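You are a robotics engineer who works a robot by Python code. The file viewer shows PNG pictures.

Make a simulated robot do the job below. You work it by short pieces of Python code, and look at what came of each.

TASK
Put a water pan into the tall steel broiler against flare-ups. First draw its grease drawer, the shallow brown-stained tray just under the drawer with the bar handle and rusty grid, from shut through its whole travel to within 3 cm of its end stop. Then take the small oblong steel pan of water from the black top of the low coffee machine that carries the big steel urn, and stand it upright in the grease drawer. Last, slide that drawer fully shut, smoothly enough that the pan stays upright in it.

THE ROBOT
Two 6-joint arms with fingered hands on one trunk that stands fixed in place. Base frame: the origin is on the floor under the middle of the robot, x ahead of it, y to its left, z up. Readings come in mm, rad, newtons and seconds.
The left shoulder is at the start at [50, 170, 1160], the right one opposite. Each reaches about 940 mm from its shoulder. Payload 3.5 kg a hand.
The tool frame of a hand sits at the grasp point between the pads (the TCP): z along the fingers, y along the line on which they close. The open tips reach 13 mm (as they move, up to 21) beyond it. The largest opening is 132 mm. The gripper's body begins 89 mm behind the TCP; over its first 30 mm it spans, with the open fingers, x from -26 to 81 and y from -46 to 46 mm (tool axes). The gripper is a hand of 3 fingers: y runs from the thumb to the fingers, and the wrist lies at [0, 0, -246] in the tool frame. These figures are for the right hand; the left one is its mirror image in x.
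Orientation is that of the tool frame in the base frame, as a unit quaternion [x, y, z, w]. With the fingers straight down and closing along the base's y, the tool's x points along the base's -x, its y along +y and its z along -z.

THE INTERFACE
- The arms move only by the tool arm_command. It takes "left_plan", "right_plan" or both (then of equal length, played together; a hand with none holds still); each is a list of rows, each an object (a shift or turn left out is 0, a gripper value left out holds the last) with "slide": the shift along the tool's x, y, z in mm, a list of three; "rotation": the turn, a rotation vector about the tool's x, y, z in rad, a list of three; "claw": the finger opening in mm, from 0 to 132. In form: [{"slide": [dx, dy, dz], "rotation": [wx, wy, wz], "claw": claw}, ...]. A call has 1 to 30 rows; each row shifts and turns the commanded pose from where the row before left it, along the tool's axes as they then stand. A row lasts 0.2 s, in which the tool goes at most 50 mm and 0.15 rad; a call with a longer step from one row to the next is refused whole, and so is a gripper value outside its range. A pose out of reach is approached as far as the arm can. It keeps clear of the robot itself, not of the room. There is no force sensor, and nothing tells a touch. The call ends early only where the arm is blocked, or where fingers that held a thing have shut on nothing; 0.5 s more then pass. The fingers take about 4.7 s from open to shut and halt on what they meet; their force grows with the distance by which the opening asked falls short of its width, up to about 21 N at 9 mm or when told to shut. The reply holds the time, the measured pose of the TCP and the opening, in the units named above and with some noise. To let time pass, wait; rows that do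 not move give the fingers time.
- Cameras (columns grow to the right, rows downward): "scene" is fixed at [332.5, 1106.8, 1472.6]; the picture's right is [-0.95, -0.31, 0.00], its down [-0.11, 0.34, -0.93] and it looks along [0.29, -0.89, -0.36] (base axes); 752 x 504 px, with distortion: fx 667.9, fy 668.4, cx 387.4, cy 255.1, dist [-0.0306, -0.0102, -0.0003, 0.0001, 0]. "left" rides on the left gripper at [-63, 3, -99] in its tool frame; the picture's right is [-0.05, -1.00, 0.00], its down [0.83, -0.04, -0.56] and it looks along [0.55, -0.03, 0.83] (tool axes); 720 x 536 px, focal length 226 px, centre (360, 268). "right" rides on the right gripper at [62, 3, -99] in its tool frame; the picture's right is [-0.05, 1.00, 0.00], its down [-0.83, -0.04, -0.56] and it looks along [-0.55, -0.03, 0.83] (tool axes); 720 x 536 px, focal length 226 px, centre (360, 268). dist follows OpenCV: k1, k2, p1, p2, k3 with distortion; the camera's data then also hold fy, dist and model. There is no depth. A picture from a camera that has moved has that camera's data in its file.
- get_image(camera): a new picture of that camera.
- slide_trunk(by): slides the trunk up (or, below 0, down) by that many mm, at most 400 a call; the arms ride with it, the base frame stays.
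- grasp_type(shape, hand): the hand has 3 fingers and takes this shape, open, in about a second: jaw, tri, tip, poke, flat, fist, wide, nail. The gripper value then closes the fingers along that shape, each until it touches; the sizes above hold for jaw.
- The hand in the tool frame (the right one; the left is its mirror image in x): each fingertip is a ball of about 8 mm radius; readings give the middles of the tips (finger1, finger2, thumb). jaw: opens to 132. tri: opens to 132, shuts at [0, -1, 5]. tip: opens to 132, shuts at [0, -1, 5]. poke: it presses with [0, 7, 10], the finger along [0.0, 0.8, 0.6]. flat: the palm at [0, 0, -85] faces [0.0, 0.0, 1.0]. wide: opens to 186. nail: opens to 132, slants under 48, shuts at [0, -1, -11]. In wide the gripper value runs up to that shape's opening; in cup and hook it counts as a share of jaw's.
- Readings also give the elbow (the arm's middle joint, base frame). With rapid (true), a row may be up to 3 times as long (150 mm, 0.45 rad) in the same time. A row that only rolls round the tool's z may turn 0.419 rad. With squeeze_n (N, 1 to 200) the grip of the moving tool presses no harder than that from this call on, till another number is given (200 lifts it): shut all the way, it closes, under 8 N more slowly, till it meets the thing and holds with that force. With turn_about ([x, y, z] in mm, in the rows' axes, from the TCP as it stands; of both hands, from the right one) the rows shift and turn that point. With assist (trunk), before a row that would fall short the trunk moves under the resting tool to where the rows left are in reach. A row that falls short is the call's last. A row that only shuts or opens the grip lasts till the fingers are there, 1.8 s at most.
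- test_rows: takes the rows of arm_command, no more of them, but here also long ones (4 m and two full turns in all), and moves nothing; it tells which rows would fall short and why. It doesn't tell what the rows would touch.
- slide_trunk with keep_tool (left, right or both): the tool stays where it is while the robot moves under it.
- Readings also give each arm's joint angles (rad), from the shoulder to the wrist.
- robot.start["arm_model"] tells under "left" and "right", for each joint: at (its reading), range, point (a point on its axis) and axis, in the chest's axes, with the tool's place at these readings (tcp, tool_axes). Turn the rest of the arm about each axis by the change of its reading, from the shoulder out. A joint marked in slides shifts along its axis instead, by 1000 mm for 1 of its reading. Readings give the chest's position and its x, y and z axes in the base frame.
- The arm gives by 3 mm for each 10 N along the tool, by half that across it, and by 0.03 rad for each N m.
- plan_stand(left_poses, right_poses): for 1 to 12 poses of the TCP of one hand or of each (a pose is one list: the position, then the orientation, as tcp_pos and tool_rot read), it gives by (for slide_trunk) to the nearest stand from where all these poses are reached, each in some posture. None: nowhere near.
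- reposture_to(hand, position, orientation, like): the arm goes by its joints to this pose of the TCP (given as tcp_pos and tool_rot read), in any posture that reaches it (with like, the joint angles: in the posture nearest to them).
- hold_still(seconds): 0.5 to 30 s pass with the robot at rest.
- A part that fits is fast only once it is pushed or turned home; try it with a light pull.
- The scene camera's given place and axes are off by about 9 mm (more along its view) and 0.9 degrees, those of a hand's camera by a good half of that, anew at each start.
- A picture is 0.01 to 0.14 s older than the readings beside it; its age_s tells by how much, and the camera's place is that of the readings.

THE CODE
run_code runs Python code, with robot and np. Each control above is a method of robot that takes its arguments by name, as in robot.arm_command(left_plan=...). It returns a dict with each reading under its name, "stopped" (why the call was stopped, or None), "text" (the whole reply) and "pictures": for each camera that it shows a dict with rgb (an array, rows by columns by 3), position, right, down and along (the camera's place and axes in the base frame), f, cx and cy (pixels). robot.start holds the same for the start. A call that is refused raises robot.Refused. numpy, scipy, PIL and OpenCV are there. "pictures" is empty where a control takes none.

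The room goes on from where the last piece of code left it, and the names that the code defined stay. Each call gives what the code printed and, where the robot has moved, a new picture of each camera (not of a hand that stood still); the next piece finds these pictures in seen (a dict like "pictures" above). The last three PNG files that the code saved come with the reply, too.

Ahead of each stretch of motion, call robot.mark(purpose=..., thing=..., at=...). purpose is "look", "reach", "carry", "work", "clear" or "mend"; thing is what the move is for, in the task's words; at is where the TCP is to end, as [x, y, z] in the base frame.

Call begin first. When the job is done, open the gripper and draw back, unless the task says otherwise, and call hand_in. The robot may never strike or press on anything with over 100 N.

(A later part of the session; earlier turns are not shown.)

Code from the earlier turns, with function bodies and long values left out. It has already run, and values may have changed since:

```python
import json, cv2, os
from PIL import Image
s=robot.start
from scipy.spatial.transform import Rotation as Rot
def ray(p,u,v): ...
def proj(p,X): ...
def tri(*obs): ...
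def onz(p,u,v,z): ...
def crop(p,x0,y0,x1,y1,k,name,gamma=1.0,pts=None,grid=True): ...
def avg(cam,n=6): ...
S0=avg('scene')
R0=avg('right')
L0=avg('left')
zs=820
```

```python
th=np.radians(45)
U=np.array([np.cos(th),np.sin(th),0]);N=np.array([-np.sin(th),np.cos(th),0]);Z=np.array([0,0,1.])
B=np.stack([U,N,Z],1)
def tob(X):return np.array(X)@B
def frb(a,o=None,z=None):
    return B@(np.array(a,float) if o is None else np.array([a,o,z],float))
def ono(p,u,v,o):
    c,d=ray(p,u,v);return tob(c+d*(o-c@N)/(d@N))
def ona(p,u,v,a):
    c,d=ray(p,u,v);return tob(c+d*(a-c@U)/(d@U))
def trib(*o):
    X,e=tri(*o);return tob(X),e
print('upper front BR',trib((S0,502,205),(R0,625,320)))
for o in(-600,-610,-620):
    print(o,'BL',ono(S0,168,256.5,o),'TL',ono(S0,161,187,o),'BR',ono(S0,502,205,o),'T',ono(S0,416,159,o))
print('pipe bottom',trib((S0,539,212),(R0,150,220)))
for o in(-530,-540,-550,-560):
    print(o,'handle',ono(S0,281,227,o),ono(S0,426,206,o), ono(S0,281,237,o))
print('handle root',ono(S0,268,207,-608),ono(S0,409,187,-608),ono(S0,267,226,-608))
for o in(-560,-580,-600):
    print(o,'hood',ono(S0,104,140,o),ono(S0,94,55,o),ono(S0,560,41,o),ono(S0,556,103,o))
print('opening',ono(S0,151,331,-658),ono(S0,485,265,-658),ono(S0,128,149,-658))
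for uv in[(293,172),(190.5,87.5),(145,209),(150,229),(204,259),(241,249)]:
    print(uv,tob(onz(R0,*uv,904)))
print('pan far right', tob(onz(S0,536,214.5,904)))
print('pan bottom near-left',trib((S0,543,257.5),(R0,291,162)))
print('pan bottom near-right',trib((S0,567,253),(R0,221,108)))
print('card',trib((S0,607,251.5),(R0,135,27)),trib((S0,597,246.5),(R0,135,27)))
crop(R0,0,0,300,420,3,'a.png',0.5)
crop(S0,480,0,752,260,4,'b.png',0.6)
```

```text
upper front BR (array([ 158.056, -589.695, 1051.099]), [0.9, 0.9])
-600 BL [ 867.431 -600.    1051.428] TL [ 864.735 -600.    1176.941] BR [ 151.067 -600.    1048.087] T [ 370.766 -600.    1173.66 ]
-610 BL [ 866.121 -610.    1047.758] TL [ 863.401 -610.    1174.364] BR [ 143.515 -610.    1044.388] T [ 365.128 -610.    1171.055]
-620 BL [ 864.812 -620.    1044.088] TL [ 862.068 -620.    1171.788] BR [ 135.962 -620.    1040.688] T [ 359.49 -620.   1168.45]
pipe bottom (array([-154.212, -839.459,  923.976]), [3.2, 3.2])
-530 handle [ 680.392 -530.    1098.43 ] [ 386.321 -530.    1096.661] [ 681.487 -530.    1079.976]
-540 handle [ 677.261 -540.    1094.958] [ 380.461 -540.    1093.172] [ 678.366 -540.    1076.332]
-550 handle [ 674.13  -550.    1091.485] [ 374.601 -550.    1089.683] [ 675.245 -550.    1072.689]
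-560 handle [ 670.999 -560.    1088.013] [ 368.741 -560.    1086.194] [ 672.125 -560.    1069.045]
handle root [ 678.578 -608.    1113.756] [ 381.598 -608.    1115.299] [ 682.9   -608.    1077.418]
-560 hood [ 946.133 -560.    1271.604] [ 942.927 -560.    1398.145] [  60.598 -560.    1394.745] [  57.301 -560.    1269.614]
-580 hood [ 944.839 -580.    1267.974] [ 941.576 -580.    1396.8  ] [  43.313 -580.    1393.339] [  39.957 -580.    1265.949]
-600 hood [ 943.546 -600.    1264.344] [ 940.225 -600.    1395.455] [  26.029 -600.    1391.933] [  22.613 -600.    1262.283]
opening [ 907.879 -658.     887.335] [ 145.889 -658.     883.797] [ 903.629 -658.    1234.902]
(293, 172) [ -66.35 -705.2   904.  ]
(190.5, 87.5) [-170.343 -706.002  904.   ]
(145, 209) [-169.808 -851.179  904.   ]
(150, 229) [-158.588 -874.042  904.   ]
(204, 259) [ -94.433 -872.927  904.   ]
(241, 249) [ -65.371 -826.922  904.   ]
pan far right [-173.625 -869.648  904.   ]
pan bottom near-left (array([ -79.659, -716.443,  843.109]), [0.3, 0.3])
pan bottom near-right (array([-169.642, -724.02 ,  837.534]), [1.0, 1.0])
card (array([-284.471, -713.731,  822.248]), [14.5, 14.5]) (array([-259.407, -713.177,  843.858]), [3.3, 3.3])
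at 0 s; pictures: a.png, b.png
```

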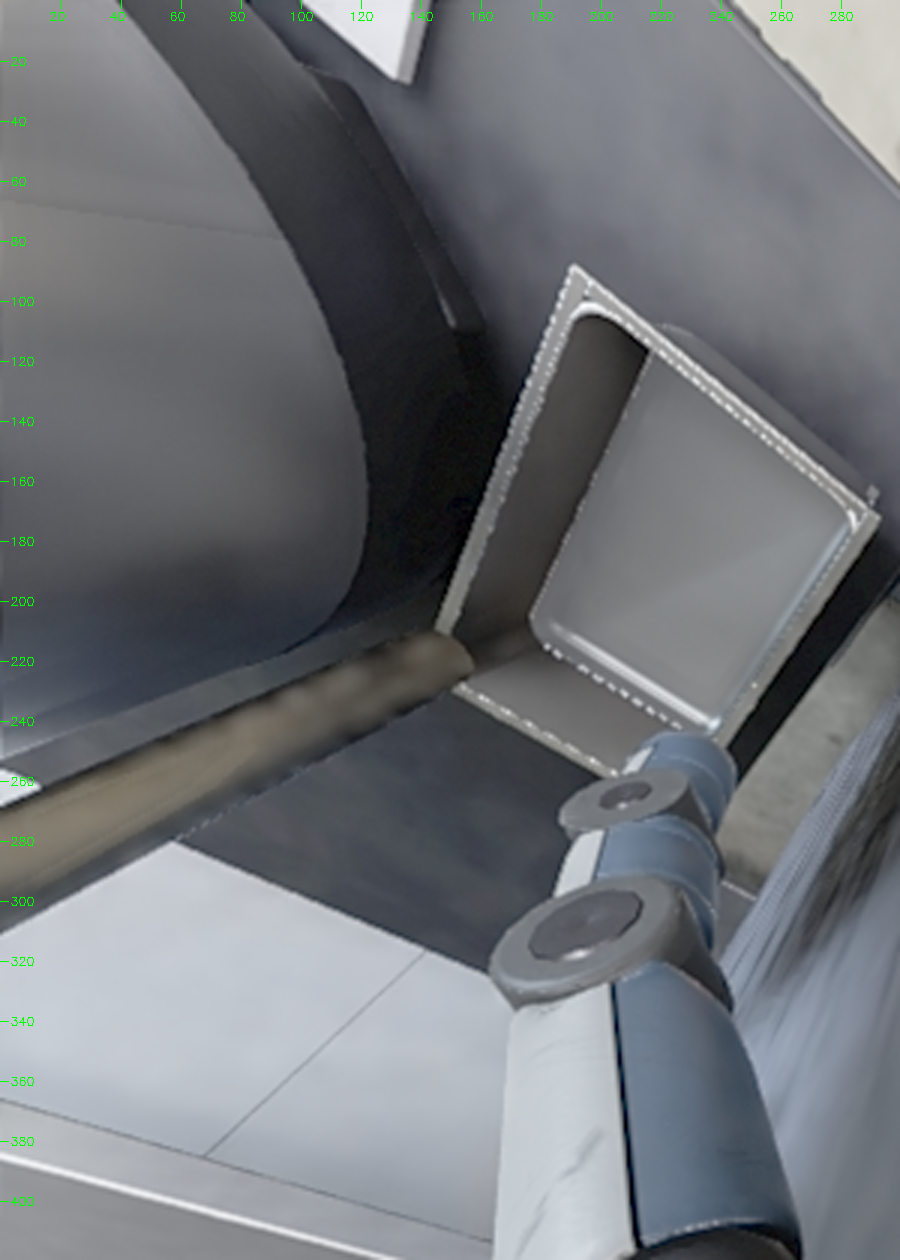

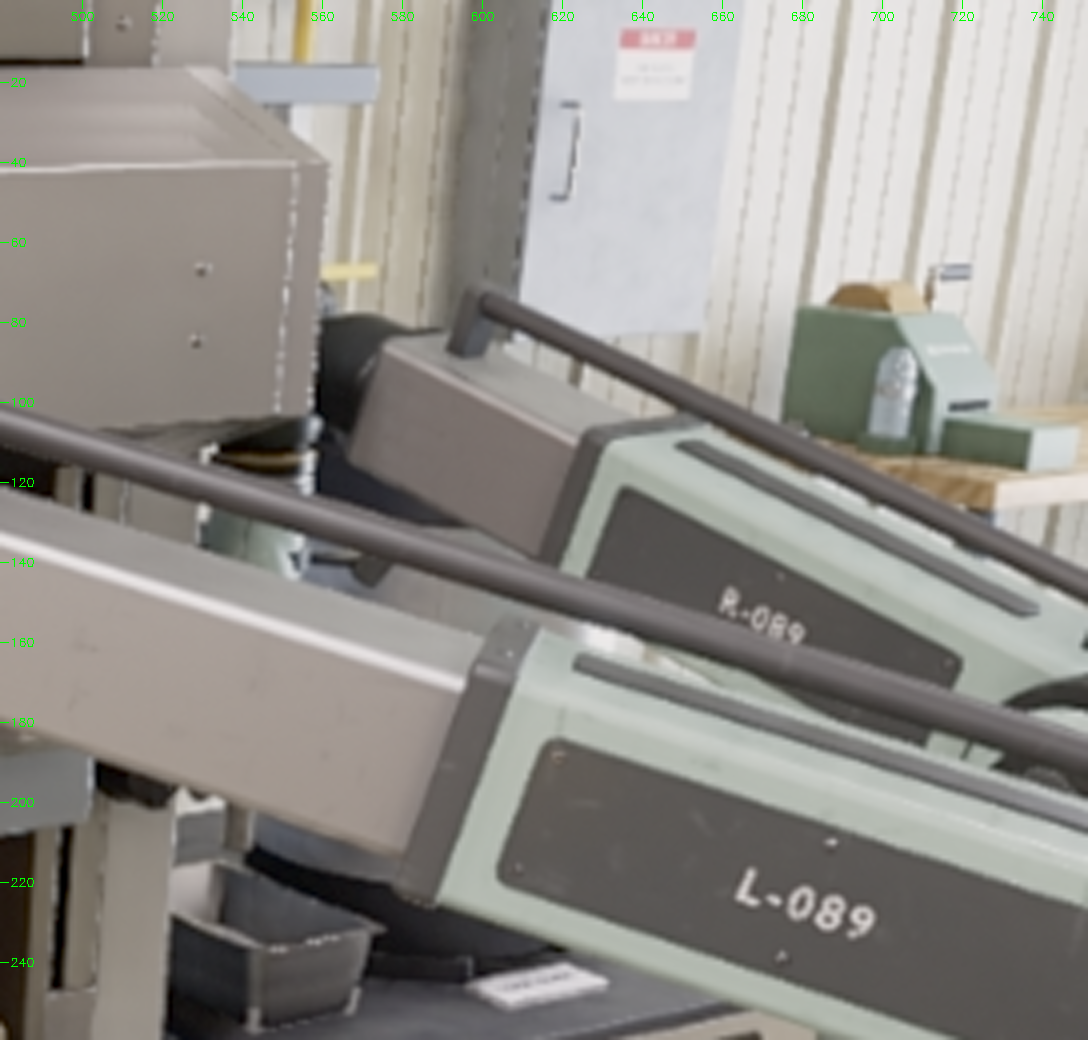

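```python
from scipy.optimize import least_squares
def fitc(P):
    P=np.array(P)[:,:2];r=least_squares(lambda x:np.linalg.norm(P-x[:2],axis=1)-x[2],[P[:,0].mean()-100,P[:,1].mean(),150]);return r.x,np.abs(r.fun).max()
pts=[(43,0),(65,28),(85,61),(105,98),(118,135),(122,165),(117,192),(100,212)]
for z in(860,880,900,920):
    P=[tob(onz(R0,u,v,z)) for u,v in pts]
    print(z,fitc(P),[tob(onz(S0,u,v,z))[:2] for u,v in[(543,210),(558,217),(575,220)]])
for uv in[(150,220),(100,241),(50,265),(0,290),(0,270),(0,310)]:
    c,d=ray(R0,*uv);d=tob(d);print(uv,tob(c),np.degrees(np.arctan2(d[1],d[0])),ono(R0,*uv,-840))
# urn silhouette
for uv in[(95,215),(0,250)]:
    c,d=ray(R0,*uv);d=tob(d);print('urn',uv,np.degrees(np.arctan2(d[1],d[0])))
# broiler side
for uv in[(362,216),(368,425),(396,187),(473,345)]:
    c,d=ray(R0,*uv);d=tob(d);print('side',uv,np.degrees(np.arctan2(d[1],d[0])),ona(R0,*uv,43))
AM=s['arm_model']
def fk(hand,q,cz):
    m=AM[hand];T=np.eye(4)
    for i in range(7):
        dq=q[i]-m['at'][i];ax=np.array(m['axis'][i],float);p=np.array(m['point'][i]);Ti=np.eye(4)
        if np.linalg.norm(ax)<.5:continue
        if m['slides'][i]:Ti[:3,3]=ax*dq*1000
        else:
            Rr=Rot.from_rotvec(ax*dq).as_matrix();Ti[:3,:3]=Rr;Ti[:3,3]=p-Rr@p
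        T=T@Ti
    return T[:3,:3]@np.array(m['tcp'])+T[:3,3]+[0,0,cz],T[:3,:3]@np.array(m['tool_axes']).T
def ik(hand,P,Rm,cz,q0):
    idx=[0,1,3,4,5,6]
    def f(x):
        q=np.zeros(7);q[idx]=x;p,R=fk(hand,q,cz)
        return np.r_[(p-P)/300,Rot.from_matrix(R.T@Rm).as_rotvec()]
    r=least_squares(f,np.array(q0)[idx]);q=np.zeros(7);q[idx]=r.x;return q
def Rlip(t,sg=1):
    t=np.radians(t);z=-N*np.cos(t)-Z*np.sin(t);x=U*sg;return np.stack([x,np.cross(z,x),z],1)
from scipy.spatial.transform import Slerp
for sg in(1,-1):
    q=np.array(s['left_joint angles']);P0=np.array(s['left_tcp_pos']);Ra=Rot.from_quat(s['left_tool_rot'])
    sl=Slerp([0,1],Rot.concatenate([Ra,Rot.from_matrix(Rlip(38,sg))]));P1=frb(585,-570,970)
    for t in np.linspace(0,1,6):
        q=ik('left',P0+(P1-P0)*t,sl(t).as_matrix(),1158.5,q);print(sg,q)
    for T in(0,200,400,500):
        q=ik('left',frb(585,-638+T,917),Rlip(38,sg),1158.5,q);print('  T',T,q)
```

```text
860 (array([-372.731, -879.972,  148.733]), np.float64(0.7764589113785405)) [array([ -315.036, -1006.515]), array([-309.306, -929.365]), array([-335.2  , -883.528])]
880 (array([-350.653, -862.58 ,  138.66 ]), np.float64(0.723871106505726)) [array([-271.524, -955.78 ]), array([-265.981, -881.149]), array([-291.029, -836.808])]
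900 (array([-328.574, -845.187,  128.586]), np.float64(0.6712833023908473)) [array([-228.012, -905.044]), array([-222.656, -832.932]), array([-246.859, -790.088])]
920 (array([-306.495, -827.795,  118.513]), np.float64(0.6186955001150665)) [array([-184.5  , -854.309]), array([-179.331, -784.715]), array([-202.689, -743.367])]
(150, 220) [ -46.74  -623.173 1155.3  ] -115.75645021725441 [-151.355 -840.     926.868]
(100, 241) [ -46.74  -623.173 1155.3  ] -116.33085837608907 [-154.048 -840.     979.237]
(50, 265) [ -46.74  -623.173 1155.3  ] -116.3233482910064 [-154.012 -840.    1017.316]
(0, 290) [ -46.74  -623.173 1155.3  ] -116.20379809815955 [-153.45  -840.    1045.348]
(0, 270) [ -46.74  -623.173 1155.3  ] -118.5203033170566 [-164.567 -840.    1034.107]
(0, 310) [ -46.74  -623.173 1155.3  ] -113.96005995016286 [-143.096 -840.    1055.816]
urn (95, 215) -120.8685938467131
urn (0, 250) -120.90524459734581
side (362, 216) -46.50033530111774 [  43.    -717.74   812.782]
side (368, 425) -46.222654157165714 [  43.    -716.827 1104.242]
side (396, 187) -16.268332379951882 [  43.    -649.361  838.48 ]
side (473, 345) -17.23947267945917 [  43.    -651.02  1093.518]
1 [-0.094  1.792  0.     0.235  0.002 -1.792  1.665]
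1 [-0.146  1.764  0.     0.206 -0.07  -1.55   1.278]
1 [-0.162  1.715  0.     0.177 -0.05  -1.277  0.859]
1 [-0.138  1.646  0.     0.161  0.098 -1.02   0.342]
1 [-0.088  1.572  0.     0.171  0.406 -0.87  -0.326]
1 [-0.036  1.511  0.     0.211  0.746 -0.912 -1.036]
  T 0 [-0.104  1.439  0.     0.267  0.753 -0.813 -1.036]
  T 200 [ 0.131  1.405  0.     0.129  0.869 -0.959 -1.274]
  T 400 [ 0.493  1.372  0.     0.037  0.933 -1.219 -1.552]
  T 500 [ 0.718  1.364  0.     0.02   0.925 -1.391 -1.695]
-1 [-0.094  1.792  0.     0.235  0.002 -1.792  1.665]
-1 [-0.061  1.759  0.     0.234  0.162 -1.663  1.801]
-1 [-0.037  1.714  0.     0.23   0.31  -1.508  1.915]
-1 [-0.023  1.657  0.     0.222  0.45  -1.329  2.006]
-1 [-0.022  1.588  0.     0.215  0.59  -1.129  2.073]
-1 [-0.036  1.511  0.     0.211  0.746 -0.912  2.106]
  T 0 [-0.104  1.439  0.     0.267  0.753 -0.813  2.106]
  T 200 [ 0.131  1.405  0.     0.129  0.869 -0.959  1.868]
  T 400 [ 0.493  1.372  0.     0.037  0.933 -1.219  1.59 ]
  T 500 [ 0.717  1.364  0.     0.02   0.925 -1.391  1.447]
at 0 s; pictures: none, as the robot has not moved
```

```python
last=s
def pose(hand,r=None):
    r=r or last;return np.array(r[hand+'_tcp_pos'],float),Rot.from_quat(r[hand+'_tool_rot']).as_matrix()
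def rows_from(P0,R0_,poses,claws=None):
    rows=[];P,R=P0,R0_
    for i,(Pn,Rn) in enumerate(poses):
        row={'slide':[float(v) for v in R.T@(Pn-P)],'rotation':[float(v) for v in Rot.from_matrix(R.T@Rn).as_rotvec()]}
        if claws is not None and claws[i] is not None:row['claw']=float(claws[i])
        rows.append(row);P,R=Pn,Rn
    return rows
def bez(C,t):
    C=[np.array(c,float) for c in C]
    while len(C)>1:C=[a+(b-a)*t for a,b in zip(C,C[1:])]
    return C[0]
ease=lambda t:(lambda t:t*t*(3-2*t))(np.clip(t,0,1))
def slerp(Ra,Rb,t):return Ra@Rot.from_rotvec(Rot.from_matrix(Ra.T@Rb).as_rotvec()*t).as_matrix()
BOX={'frame_r':([43,-1400,0],[146,-650,1900]),'sill':([43,-1400,0],[995,-655,887]),'shelf':([43,-660,760],[995,-507,822]),
 'upper':([150,-900,1048],[870,-590,1178]),'handle':([372,-600,1075],[686,-520,1117]),'hood':([40,-700,1260],[950,-570,1450]),
 'lever':([60,-660,1030],[135,-570,1090]),'coffee':([-520,-1100,700],[-50,-615,840])}
CYL={'urn':((-315,-835),123,880,1350),'pipe':((-154,-840),11,922,1350)}
def dist_env(X,skip=()):
    out={}
    for n,(lo,hi) in BOX.items():
        if n in skip:continue
        d=np.maximum(np.array(lo)-X,X-np.array(hi));out[n]=np.linalg.norm(np.maximum(d,0),axis=1)+np.minimum(d.max(1),0)
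    for n,(c,r,z0,z1) in CYL.items():
        if n in skip:continue
        d=np.stack([np.linalg.norm(X[:,:2]-c,axis=1)-r,np.maximum(z0-X[:,2],X[:,2]-z1)],1);out[n]=np.linalg.norm(np.maximum(d,0),axis=1)+np.minimum(d.max(1),0)
    return out
def spheres(hand,P,R,w,cz):
    m=1 if hand=='right' else -1;L=[]
    def seg(a,b,r,n,name):
        for t in np.linspace(0,1,n):L.append((name,P+R@(np.array(a)*(1-t)+np.array(b)*t),r))
    k=max(w/2+6,30+w/4)
    for x,sg,nm in((12,1,'fing'),(-12,1,'fing'),(0,-1,'thumb')):
        seg((x,sg*33,-90),(x,sg*k,-40),14,5,nm);seg((x,sg*k,-40),(x,sg*(w/2+8),8),9.5,6,nm)
    seg((0,-18,-110),(0,18,-110),30,3,'palm');seg((0,0,-130),(0,0,-220),36,6,'wrist');seg((0,0,-246),(0,0,-246),50,1,'ball');seg((m*62,3,-105),(m*62,3,-125),24,2,'cam')
    W=P+R@[0,0,-246];Sh=np.array([50,-170*m,cz+1.]);d=(Sh-W);Ld=np.linalg.norm(d);d/=Ld;up=Z-d*d[2];up/=np.linalg.norm(up)
    for t in(40,80,120):L.append(('fore',W+d*t,48))
    for t in np.arange(150,Ld-100,40):L.append(('arm',W+d*t,85));L.append(('rail',W+d*t+up*110,20))
    return L
def clearance(hand,poses,ws,cz,extra=None,skip=()):
    best={}
    for i,((P,R),w) in enumerate(zip(poses,ws)):
        L=spheres(hand,P,R,w,cz)
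        if extra is not None:L+=[('load',P+R@e,0) for e in extra]
        X=tob(np.array([l[1] for l in L]));r=np.array([l[2] for l in L])
        for n,d in dist_env(X,skip).items():
            j=np.argmin(d-r)
            if n not in best or d[j]-r[j]<best[n][0]:best[n]=(round(float(d[j]-r[j])),i,L[j][0])
    return {k:v for k,v in best.items() if v[0]<80}
def show(r):
    global last;last=r
    print('stopped:',r['stopped'],'t',r['time'],'chest',r['chest position'])
    for h in('left','right'):
        P,R=pose(h,r);print(h,'aoz',tob(P),'z',tob(R[:,2]),'y',tob(R[:,1]),'w',r[h+'_width'],'q',r[h+'_joint angles'],r[h+'_fingertips'])
P0,Ra=pose('left');RL=Rlip(38,-1);G=frb(585,-638,917);P1=G-RL[:,2]*55
n=16;ts=[ease((i+1)/n) for i in range(n)]
poses=[(bez([P0,frb(578,-430,975),frb(585,-540,975),P1],t),slerp(Ra,RL,ease((i+1)/(n-2)))) for i,t in enumerate(ts)]
ws=[max(56,132-5.5*(i+1)) for i in range(n)]
rows=rows_from(P0,Ra,poses,ws)
print(max(np.linalg.norm(r['slide']) for r in rows),max(np.linalg.norm(r['rotation']) for r in rows))
print(clearance('left',poses,[min(132,w+10) for w in ws],1158.5))
print(robot.test_rows(left_plan=rows)['text'])
```

```text
22.238846013560355 0.12562919678236126
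{'sill': (74, 15, 'fing'), 'upper': (18, 12, 'thumb'), 'handle': (9, 12, 'palm')}
every row is in reach
left fingertips at the last pose, as now bent (base frame): [[812.0, 32.0, 890.0], [795.0, 15.0, 890.0], [868.0, -41.0, 1008.0]]
at 0 s; pictures: scene
```

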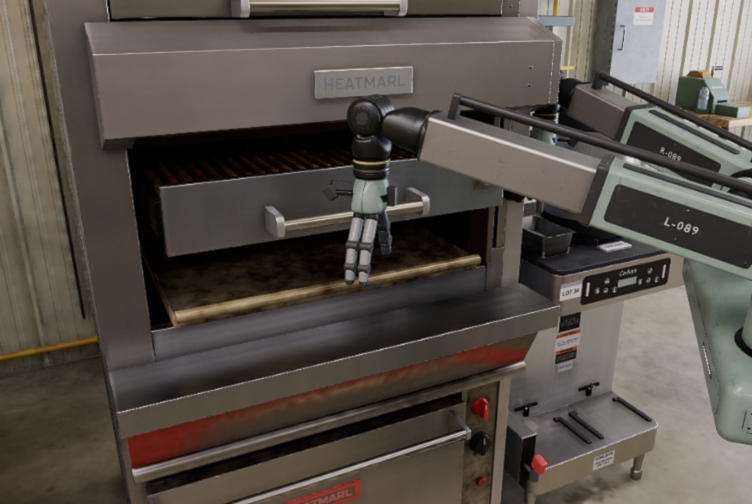

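```python
RL=Rlip(35,-1);P1=frb(585,-583,945)
poses=[(bez([P0,frb(578,-425,965),frb(585,-510,950),P1],t),slerp(Ra,RL,ease((i+1)/(n-2)))) for i,t in enumerate(ts)]
rows=rows_from(P0,Ra,poses,ws)
c=clearance('left',poses,[min(132,w+10) for w in ws],1158.5);print(c,clearance('left',[(G,RL)],[56],1158.5))
assert min(v[0] for v in c.values())>20
robot.mark(purpose='reach',thing='grease drawer',at=[float(v) for v in G])
show(robot.arm_command(left_plan=rows))
cmdL=(P1,RL)
L1=avg('left',3);S1=avg('scene',4)
crop(L1,0,0,720,536,2,'a.png',0.7);crop(S1,220,170,480,350,5,'b.png',0.7)
```

```text
{'shelf': (75, 11, 'fing'), 'upper': (30, 15, 'thumb'), 'handle': (25, 15, 'palm')} {'sill': (22, 0, 'fing'), 'shelf': (51, 0, 'fing'), 'upper': (32, 0, 'palm'), 'handle': (26, 0, 'wrist')}
stopped: None t 4.5 chest [0.4, 0.0, 1158.5]
left aoz [ 584.919 -579.403  946.8  ] z [-0.001 -0.817 -0.577] y [ 0.002  0.577 -0.817] w 55.0 q [-0.038, 1.459, 0.0, 0.216, 0.831, -0.852, 2.026] [[-12.2, 35.7, 5.3], [12.5, 36.1, 4.9], [0.2, -37.8, 3.9]]
right aoz [  -5.162 -669.135 1056.2  ] z [ 0.001  0.001 -1.   ] y [0.707 0.707 0.002] w 132.2 q [0.632, 1.841, 0.0, 0.12, 0.0, -1.841, -2.203] [[11.8, 73.9, 4.9], [-12.2, 73.7, 4.8], [-0.2, -75.0, 4.0]]
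at 4 s; pictures: scene, left, a.png, b.png
```

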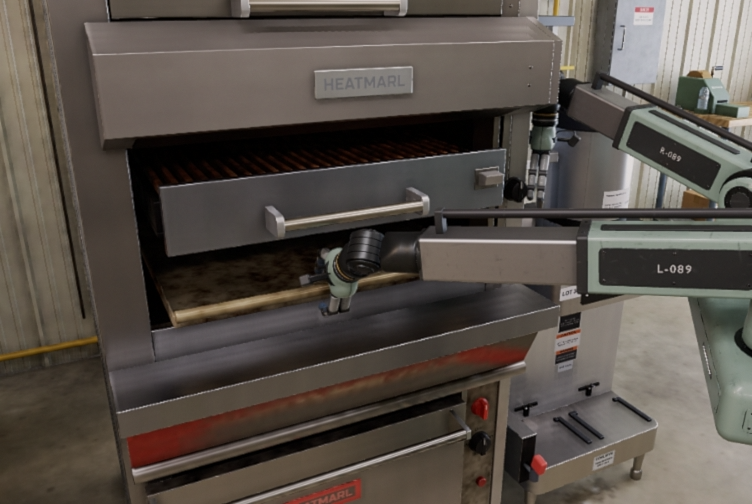

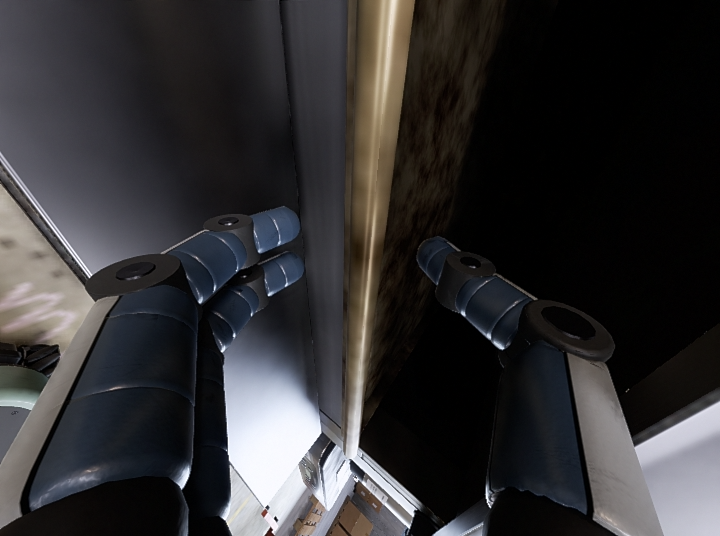

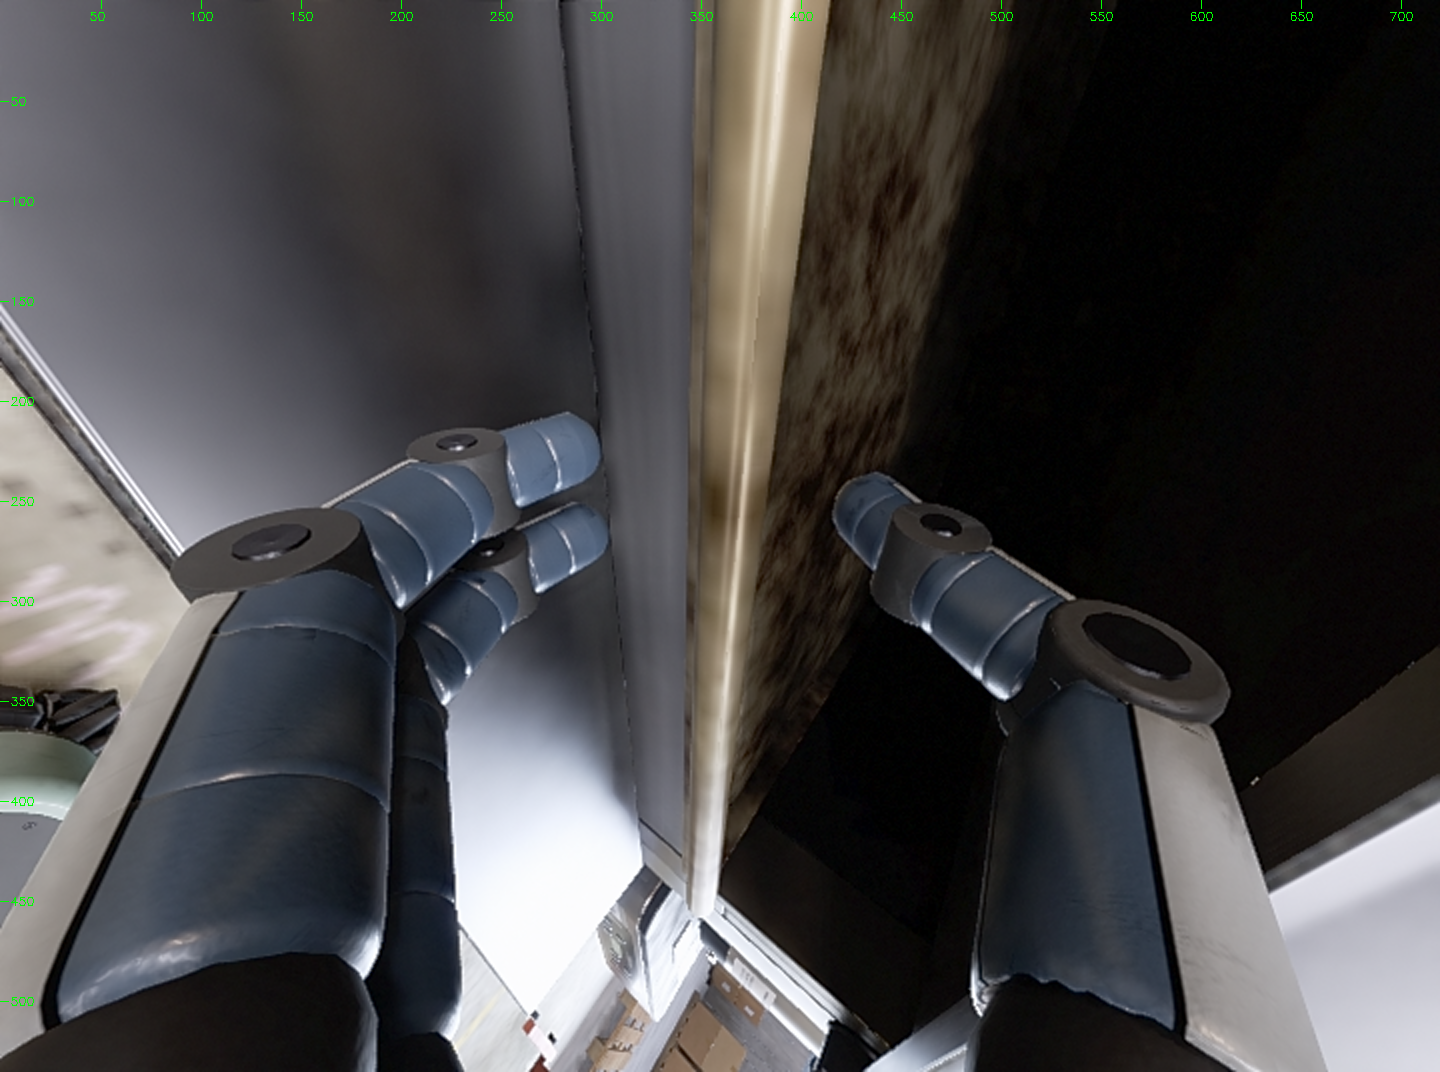

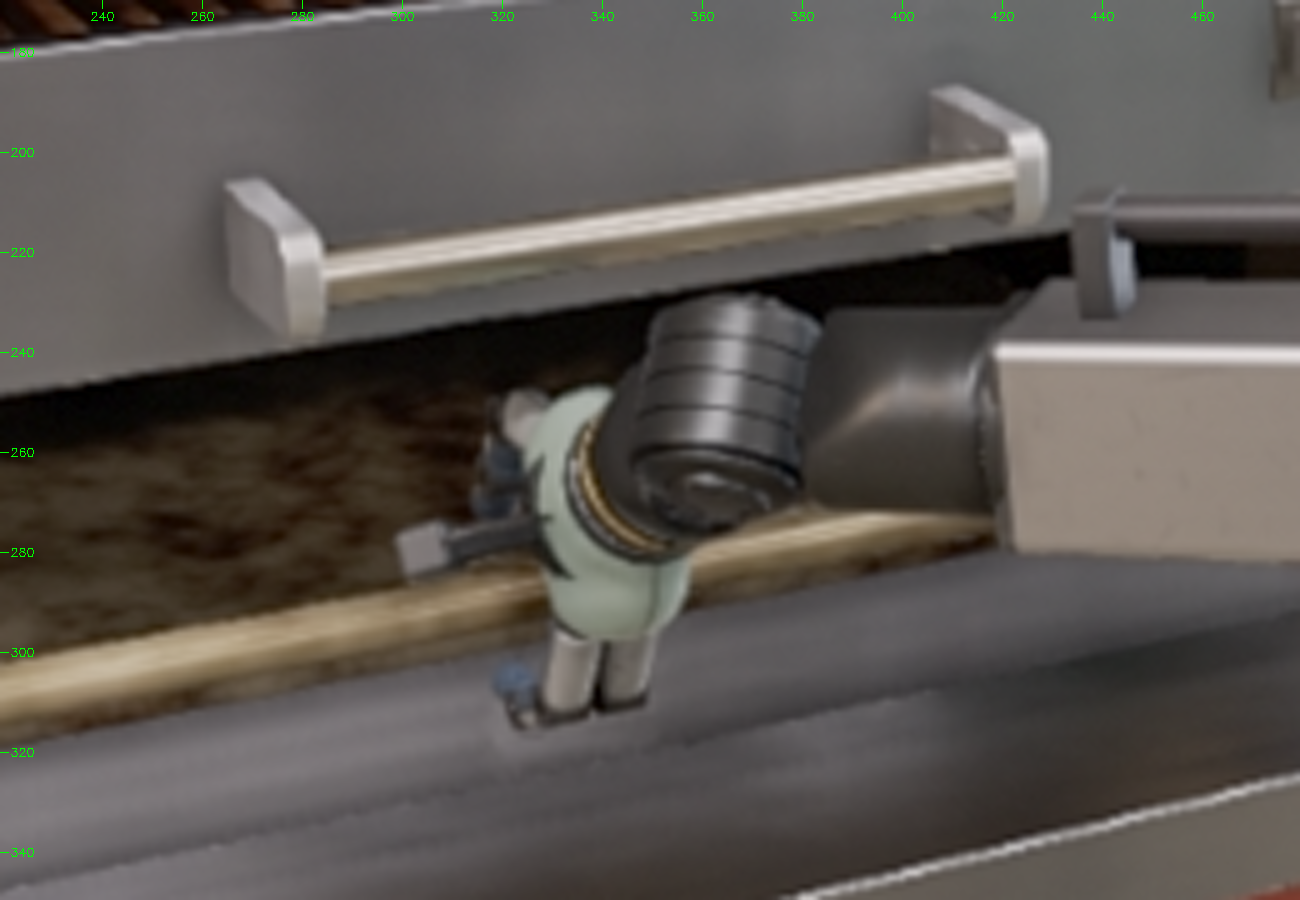

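```python
def edge(p,v,u0,u1):
    g=p['rgb'][max(v-2,0):v+3,u0:u1].mean(0);d=np.linalg.norm(np.diff(g,axis=0),axis=1);i=np.argmax(d);return u0+i+.5
obs=[]
for v,a,b in[(3,356,413),(100,355,403),(200,353,391),(300,351,379)]:
    e=edge(L1,v,b-5,b+5);e0=edge(L1,v,a-3,a+4);print(v,e0,e);obs+=[(L1,e0,v),(L1,e,v)]
for v,a,b in[(3,613,676),(100,633,684),(200,651,692),(260,663,697)]:
    e0=edge(L0,v,a-4,a+5);e=edge(L0,v,b-5,b+5);print(v,e0,e);obs+=[(L0,e0,v),(L0,e,v)]
obsS=[(S0,200,306.5),(S0,200,319),(S0,470,254.3),(S0,470,264.3),(S0,280,291.5),(S0,280,302.5)]
def res(x,obs):
    o,z,yaw,r=x;A=frb(585,o,z);d=frb(np.cos(yaw),np.sin(yaw),0);out=[]
    for p,u,v in obs:
        c,e=ray(p,u,v);nn=np.cross(d,e);nn/=np.linalg.norm(nn);out.append(abs((A-c)@nn)-r)
    return out
for ob in(obs,obs+obsS):
    r=least_squares(res,[-638,917,0,11],args=(ob,));print(r.x,np.array(r.fun))
# wall bottom edge, sill
for uv in[(347,3),(346,150),(343,300)]:print('wall bottom',ono(L1,*uv,-640),ono(L1,*uv,-650),ono(L1,*uv,-660))
print('S',ono(S0,200,323.5,-640),ono(S0,200,323.5,-650),ono(S0,200,323.5,-660))
print('sill foot',tob(onz(L1,279,3,820)),tob(onz(L1,312,330,820)),tob(onz(L0,568,5,820)))
crop(S1,460,90,660,230,6,'a.png',0.7);crop(L1,290,330,420,500,6,'b.png',0.6)
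```

```text
3 356.5 414.5
100 353.5 401.5
200 350.5 389.5
300 349.5 376.5
3 611.5 673.5
100 630.5 680.5
200 649.5 689.5
260 661.5 695.5
[-644.764  909.808    0.003   13.596] [ 1.394  1.196  1.513  0.698  1.624  0.985 -0.229  0.465 -1.387  0.222 -1.318 -0.798 -0.822 -1.321 -0.856 -1.367]
[-641.512  912.612    0.006   12.771] [ 2.317  1.146  2.508  0.604  2.73   0.799  1.11   0.148 -1.383  1.469 -1.116  0.288 -0.32  -0.498 -0.084 -0.781 -0.207 -1.905 -1.457 -1.514 -1.406
 -2.451]
wall bottom [ 698.301 -640.     887.973] [ 701.834 -650.     880.07 ] [ 705.367 -660.     872.167]
wall bottom [ 626.987 -640.     888.994] [ 625.547 -650.     881.162] [ 624.107 -660.     873.331]
wall bottom [ 483.383 -640.     888.361] [ 471.929 -650.     880.485] [ 460.475 -660.     872.609]
S [ 818.935 -640.     891.162] [ 817.261 -650.     886.266] [ 815.587 -660.     881.369]
sill foot [ 709.166 -650.864  820.   ] [ 375.853 -652.435  820.   ] [ 539.998 -663.738  820.   ]
at 4 s; pictures: a.png, b.png
```

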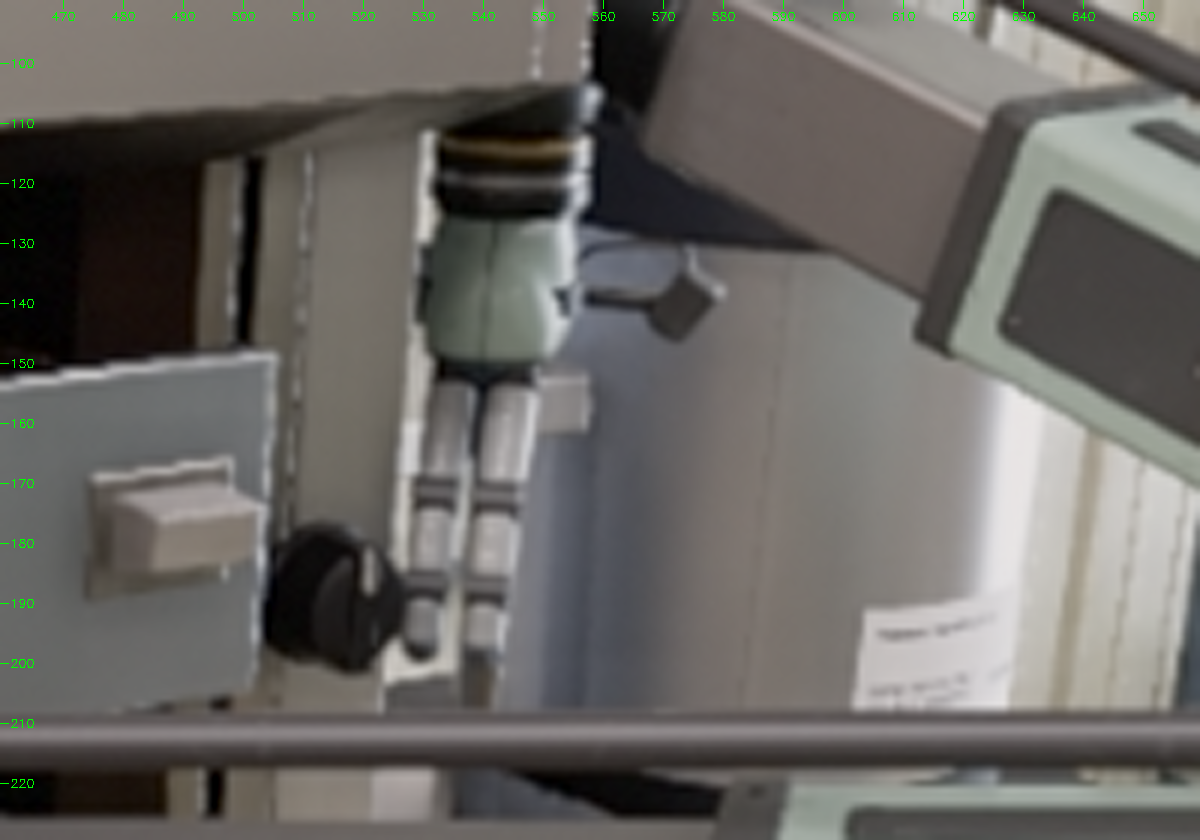

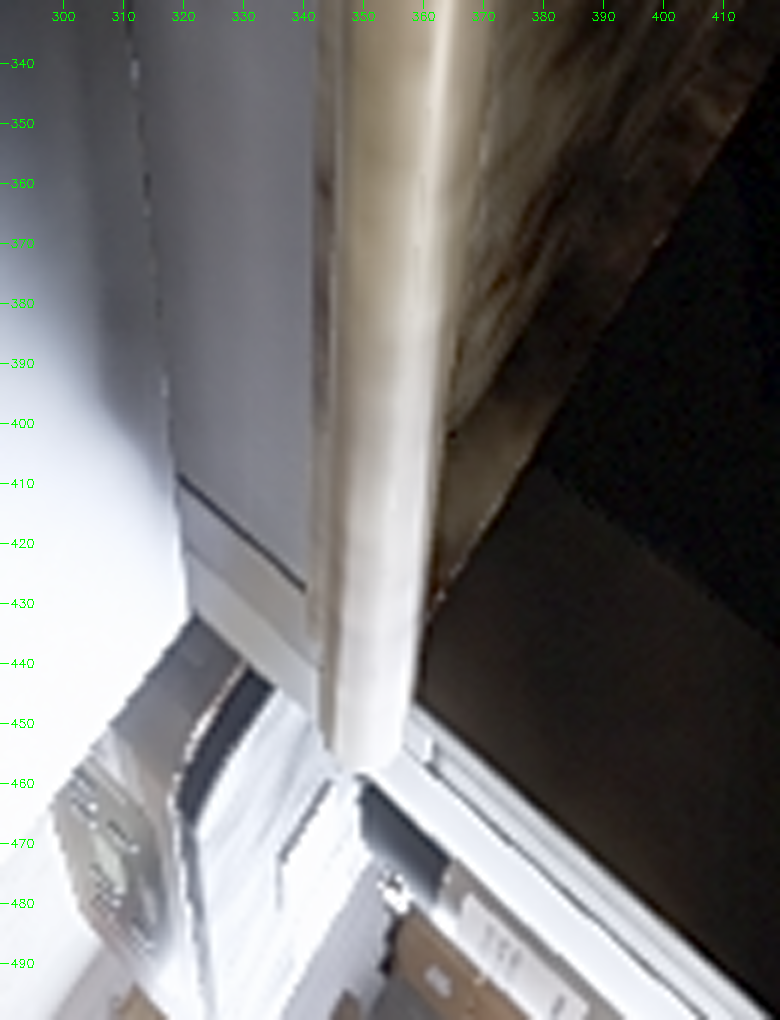

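```python
def tipoutline(p,hand,r,rad=8):
    P,R=pose(hand,r);out=[]
    for t in r[hand+'_fingertips']:
        C=P+R@np.array(t);d=C-p['position'];d/=np.linalg.norm(d);e1=np.cross(d,Z+0.1*U);e1/=np.linalg.norm(e1);e2=np.cross(d,e1)
        out+=[C+rad*(np.cos(a)*e1+np.sin(a)*e2) for a in np.linspace(0,6.28,24)]+[C]
    return proj(p,out)
r1=last
crop(L1,230,180,500,320,5,'a.png',0.6,tipoutline(L1,'left',r1))
crop(L0,140,180,580,320,3,'b.png',0.6,tipoutline(L0,'left',s))
crop(R0,180,180,560,320,4,'c.png',0.7,tipoutline(R0,'right',s))
```

```text
at 4 s; pictures: a.png, b.png, c.png
```

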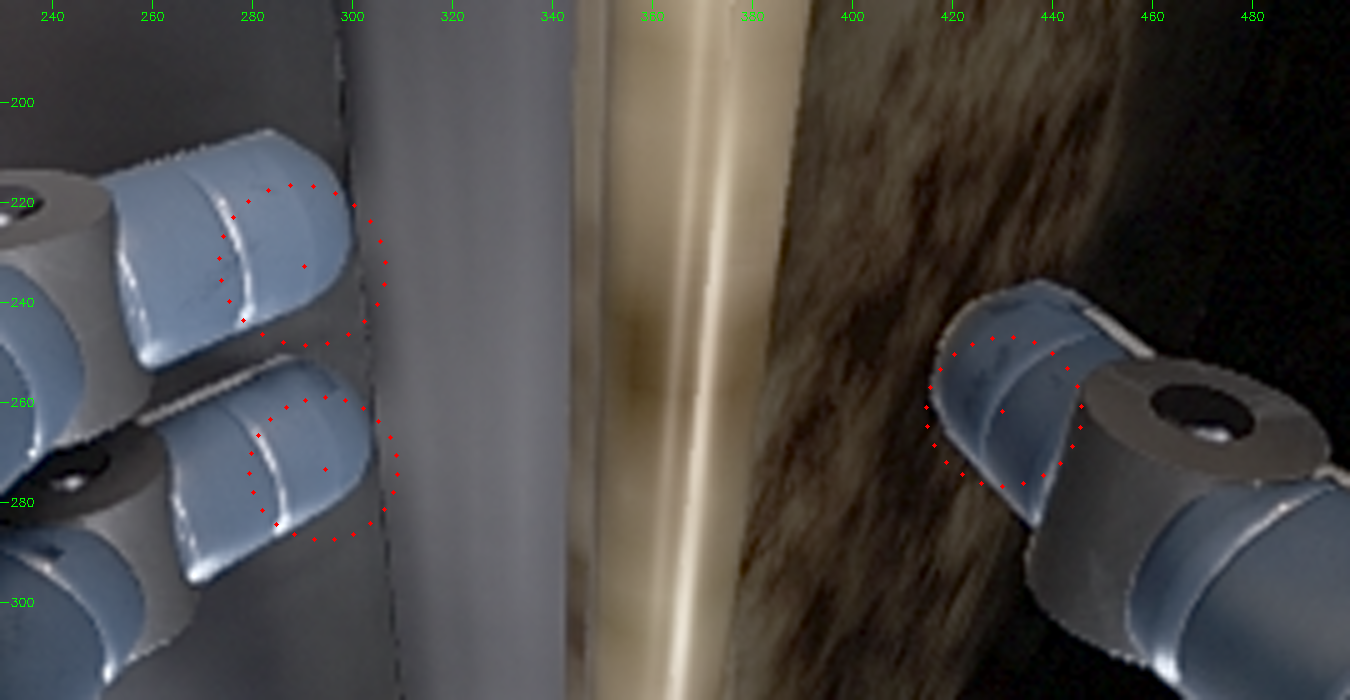

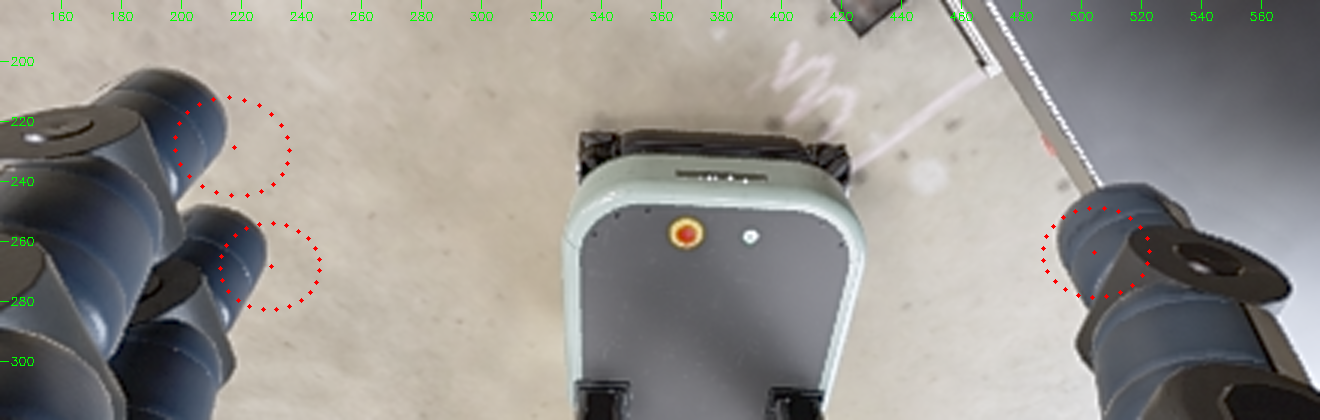

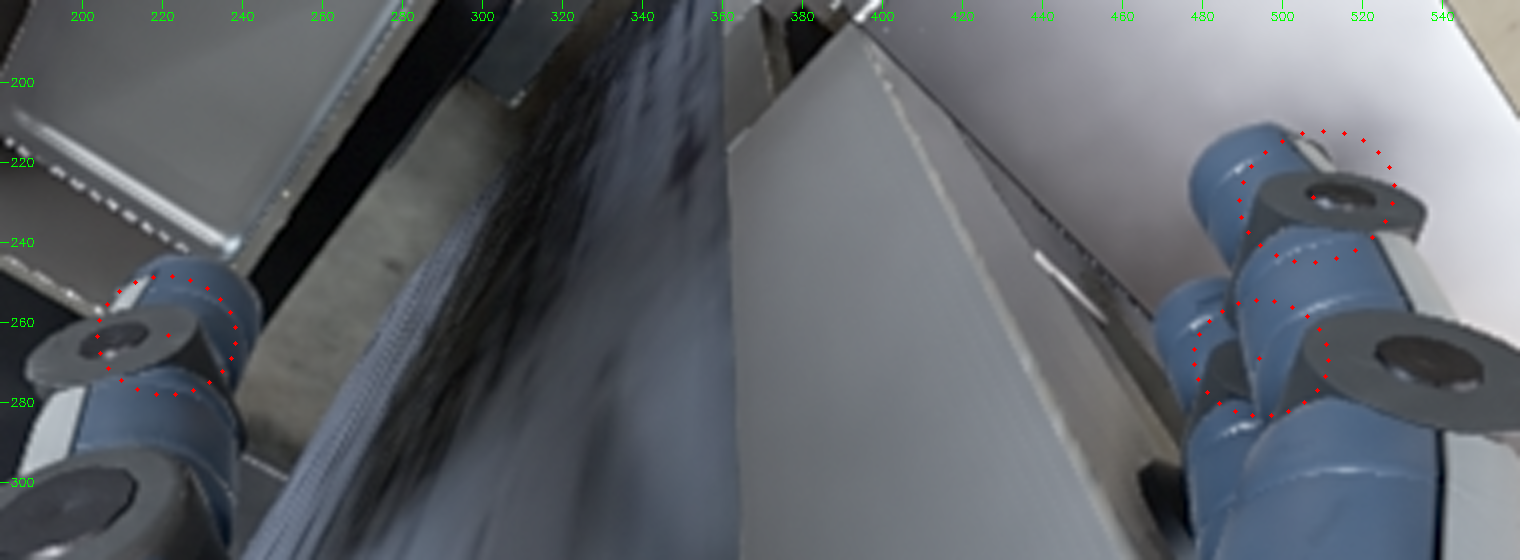

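```python
def corr(p,x):
    q=dict(p);M=np.stack([p['right'],p['down'],p['along']],1);q['position']=p['position']+M@x[:3]
    M=M@Rot.from_rotvec(x[3:]).as_matrix();q['right'],q['down'],q['along']=M.T;return q
def mount(hand):
    p=s['pictures'][hand];P,R=pose(hand,s);q=dict(p);q['position']=R.T@(p['position']-P)
    for k in('right','down','along'):q[k]=R.T@p[k]
    return q
def toolcam(hand):
    q=mount(hand);q['position']=np.array([-62.6,3.2,-99] if hand=='left' else [62,3.2,-99.]);return q
print(mount('left')['position'],mount('right')['position'])
TL,TR=toolcam('left'),toolcam('right')
tipobs=[('left',r1['left_fingertips'],[(300,225),(303.5,266),(416,255)],[(283,205.5),(287,250.5),(436,235.5)]),
('left',s['left_fingertips'],[(215,220),(228,262),(492,259)],[(193,202),(211,248),(515,240.5)]),
('right',s['right_fingertips'],[(477,226),(468,263),(244.5,258)],[(496,210),(484,249),(226,243)])]
def dpt(p,uv,X):
    c,d=ray(p,*uv);return np.linalg.norm(np.cross(X-c,d))
def dline(p,uv,A,d):
    c,e=ray(p,*uv);nn=np.cross(d,e);nn/=np.linalg.norm(nn);return (A-c)@nn
def ba(x,verb=False):
    xl,xr,xs=x[0:6],x[6:12],x[12:18];ri,rt,yaw,ro,rz,rr,zs,of,ob,aR,aL=x[18:29];pa,po,pz,pw=x[29:33]
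    out=list(xl[:3]/[4,4,7])+list(xl[3:]/.008)+list(xr[:3]/[4,4,7])+list(xr[3:]/.008)+list(xs[:3]/[7,7,12])+list(xs[3:]/.012)+[(ri-8)/1,(rt-9)/2]
    for h,tips,inn,top in tipobs:
        c=corr(TL,xl) if h=='left' else corr(TR,xr)
        for t,a,b in zip(tips,inn,top):out+=[(dpt(c,a,np.array(t))-ri)/.6,(dpt(c,b,np.array(t))-rt)/.8]
    l0,l1,r0,s0=corr(L0,xl),corr(L1,xl),corr(R0,xr),corr(S0,xs);mp={id(L0):l0,id(L1):l1,id(S0):s0}
    d=frb(np.cos(yaw),np.sin(yaw),0);nn=np.cross(Z,d)
    W=lambda a,o,z:frb(585,0,0)+d*(a-585)+nn*o+Z*z
    for p,u,v in obs+obsS:out.append((abs(dline(mp[id(p)],(u,v),W(585,ro,rz),d))-rr)/(1.5 if p is S0 else 1))
    for p,uv in[(l0,(361,0)),(l0,(506,240)),(r0,(632,322)),(s0,(299,369)),(l1,(0,152)),(l1,(88,275))]:out.append(dline(p,uv,W(0,of,zs),d)/2)
    for p,uv in[(l0,(568,5)),(l0,(636,258)),(l1,(279,3)),(l1,(312,330)),(s0,(200,351.5))]:out.append(dline(p,uv,W(0,ob,zs),d)/2)
    for p,uv,X in[(s0,(559,305.5),W(aR,of,zs)),(r0,(483,90),W(aR,of,zs)),(s0,(519,282.5),W(aR,ob,zs)),(r0,(393,185),W(aR,ob,zs)),(l0,(645,295.5),W(aR,ob,zs)),(l1,(321.5,432),W(aR,ob,zs)),(l1,(267,507),W(aR,of,zs)),(s0,(116.5,412.3),W(aL,of,zs)),(s0,(108.5,371),W(aL,ob,zs)),
        (s0,(543,237),frb(pa,po,pz)),(r0,(293,172),frb(pa,po,pz)),(s0,(576,231.7),frb(pa-pw,po,pz)),(r0,(190.5,87.5),frb(pa-pw,po,pz))]:
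        out+=list((proj(p,X)[0]-uv)/1.0)
    P,R=pose('left',s);P=np.array([684.8,111.3,1057])
    for t,uv in zip(s['left_fingertips'],[(349.5,279.5),(363.5,281),(386,249.5)]):out+=list((proj(s0,P+R@t)[0]-uv)/1.0)
    P,R=pose('right',s)
    out+=list((proj(s0,P+R@s['right_fingertips'][1])[0]-(529.7,196))/1.0)
    return np.array(out)
x0=np.r_[np.zeros(18),8,9,0,-638,917,12,820,-510,-655,43,995,-66,-705,904,105]
r=least_squares(ba,x0,loss='soft_l1',x_scale=np.r_[[1,1,1,.002,.002,.002]*3,1,1,.002,np.ones(12)]);print(r.x[:18].reshape(3,6));print(r.x[18:]);print(r.fun.round(1))
XL,XR,XS=r.x[0:6],r.x[6:12],r.x[12:18]
```

```text
[-61.8     5.601 -99.311] [ 61.8     3.298 -99.094]
[[ 1.2    1.382 11.265 -0.002  0.001  0.003]
 [ 1.722  1.828 -8.438 -0.003 -0.001  0.001]
 [-1.332  1.002 -0.107  0.003  0.001 -0.001]]
[   8.522    9.722   -0.    -622.623  924.812   11.505  826.862 -504.595 -650.007   43.39   993.548  -67.13  -704.077  908.11   105.765]
[ 0.3  0.3  1.6 -0.3  0.1  0.4  0.4  0.5 -1.2 -0.4 -0.2  0.1 -0.2  0.1 -0.   0.2  0.1 -0.1  0.5  0.4  0.  -0.9  0.4  1.   1.5  1.2 -0.2 -0.9 -0.3
 -0.1 -0.6  0.3  0.2 -0.7 -0.2  0.  -0.   0.4  0.2  0.5  0.3  0.1  0.5  0.3 -1.  -0.2  0.1  0.6 -0.1 -0.2  0.1 -0.3 -0.2 -0.1 -0.6  0.7  0.3 -0.8
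 -1.  -0.1  0.1 -0.2 -0.3 -0.7  0.1 -0.6 -0.1  0.2  0.3  0.4  0.7  0.1 -1.2  0.3 -0.1  0.8 -0.6 -0.1  0.4  0.4 -0.7  0.3 -0.  -0.7  0.   0.6 -0.1
 -0.4  1.1  0.8  0.5 -0.1  0.4 -0.4 -0.2  0.1 -0.2  0.2  0.5  0.   0.7 -0.6 -0.5 -0.7  0.6]
at 4 s; pictures: none, as the robot has not moved
```

```python
def cam(name,n=3):return corr(avg(name,n),{'left':XL,'right':XR,'scene':XS}[name])
l0,l1,r0,s0,s1=corr(L0,XL),corr(L1,XL),corr(R0,XR),corr(S0,XS),corr(S1,XS)
for o in(-620,-630,-640,-650):print(o,ono(l1,346,150,o),ono(s0,200,323.5,o),ono(s0,176,327,o),ono(s0,476,267.5,o))
print('rod ends',ono(s0,175,316.5,-622.6),ono(s0,478.5,258.5,-622.6),ono(l0,684,294,-622.6))
print('upper BR',trib((s0,502,205),(r0,625,320)),'BL',ono(s0,168,256.5,-590))
print('pipe',trib((s0,539,212),(r0,150,220)))
print('knob',trib((s1,516,189),(r0,472,305)),ono(s1,526,190,-610),ono(s1,515,177,-640),ono(s1,517,201,-620))
print('latch',ono(s1,475,169,-590),ono(s1,498,166,-590),ono(s1,475,189,-590),ona(s1,503,174,175))
print('tray floor/side',onz(l0,700,264,900)@B,onz(l1,365,402,900)@B,onz(l0,700,264,890)@B,onz(l1,365,402,890)@B,onz(l0,710,280,925)@B,onz(l1,410,352,925)@B)
```

```text
-620 [ 623.364 -620.     907.653] [ 821.463 -620.     902.959] [ 865.667 -620.     905.635] [ 197.324 -620.     903.773]
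-630 [ 621.899 -630.     899.86 ] [ 819.77  -630.     898.086] [ 864.352 -630.     900.786] [ 190.284 -630.     898.908]
-640 [ 620.433 -640.     892.066] [ 818.076 -640.     893.214] [ 863.037 -640.     895.937] [ 183.243 -640.     894.043]
-650 [ 618.967 -650.     884.272] [ 816.383 -650.     888.342] [ 861.723 -650.     891.087] [ 176.203 -650.     889.178]
rod ends [ 864.746 -622.6    925.962] [ 189.887 -622.6    923.575] [ 185.49  -622.6    926.213]
upper BR (array([ 161.496, -585.495, 1056.428]), [0.0, 0.0]) BL [ 868.223 -590.    1056.75 ]
pipe (array([-157.417, -841.652,  927.064]), [3.1, 3.1])
knob (array([  71.963, -648.797, 1062.451]), [4.9, 4.9]) [  78.607 -610.    1074.037] [  88.652 -640.    1098.417] [  93.9   -620.    1047.677]
latch [ 233.894 -590.    1143.24 ] [ 175.142 -590.    1143.483] [ 231.446 -590.    1099.767] [ 175.    -570.983 1130.245]
tray floor/side [ 187.203 -663.454  900.   ] [ 185.591 -700.417  900.   ] [ 170.361 -672.371  890.   ] [ 139.025 -720.478  890.   ] [ 190.416 -649.102  925.   ] [ 200.491 -844.808  925.   ]
at 4 s; pictures: none, as the robot has not moved
```

```python
RO,RZ=-622.6,924.8
def mpose(hand,n=4):
    rs=[robot.get_image(camera=hand) for _ in range(n)]
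    if hand+'_tcp_pos' not in rs[0]:return pose(hand)
    return np.mean([r[hand+'_tcp_pos'] for r in rs],0),Rot.from_quat([r[hand+'_tool_rot'] for r in rs]).mean().as_matrix()
P0,Ra=mpose('left');print(tob(P0),tob(fk('left',last['left_joint angles'],1158.5)[0]))
G=frb(585,RO,RZ)+RL[:,2]*1.5
n=6;poses=[(P0+(G-P0)*ease((i+1)/n),slerp(Ra,RL,(i+1)/n)) for i in range(n)]
rows=rows_from(P0,Ra,poses,[None,None,52,48,44,40])+[{'claw':0}]
robot.mark(purpose='reach',thing='grease drawer',at=[float(v) for v in G])
show(robot.arm_command(left_plan=rows))
l2=cam('left');crop(l2,200,140,520,380,4,'a.png',0.7)
```

```text
[ 584.919 -579.403  946.8  ] [ 584.99  -579.365  946.095]
stopped: None t 7.4 chest [0.9, -0.2, 1158.5]
left aoz [ 585.414 -627.557  923.5  ] z [-0.003 -0.819 -0.573] y [ 0.002  0.573 -0.819] w 16.5 q [-0.086, 1.429, 0.0, 0.253, 0.836, -0.794, 2.03] [[-11.7, 17.8, 4.0], [12.3, 18.0, 5.0], [0.2, -14.1, 3.9]]
right aoz [  -5.02  -669.559 1055.9  ] z [ 0.001  0.001 -1.   ] y [0.707 0.707 0.002] w 132.2 q [0.632, 1.841, 0.0, 0.12, 0.0, -1.841, -2.203] [[11.8, 73.9, 4.9], [-12.2, 73.7, 4.8], [-0.2, -75.0, 4.0]]
at 7 s; pictures: scene, left, a.png
```

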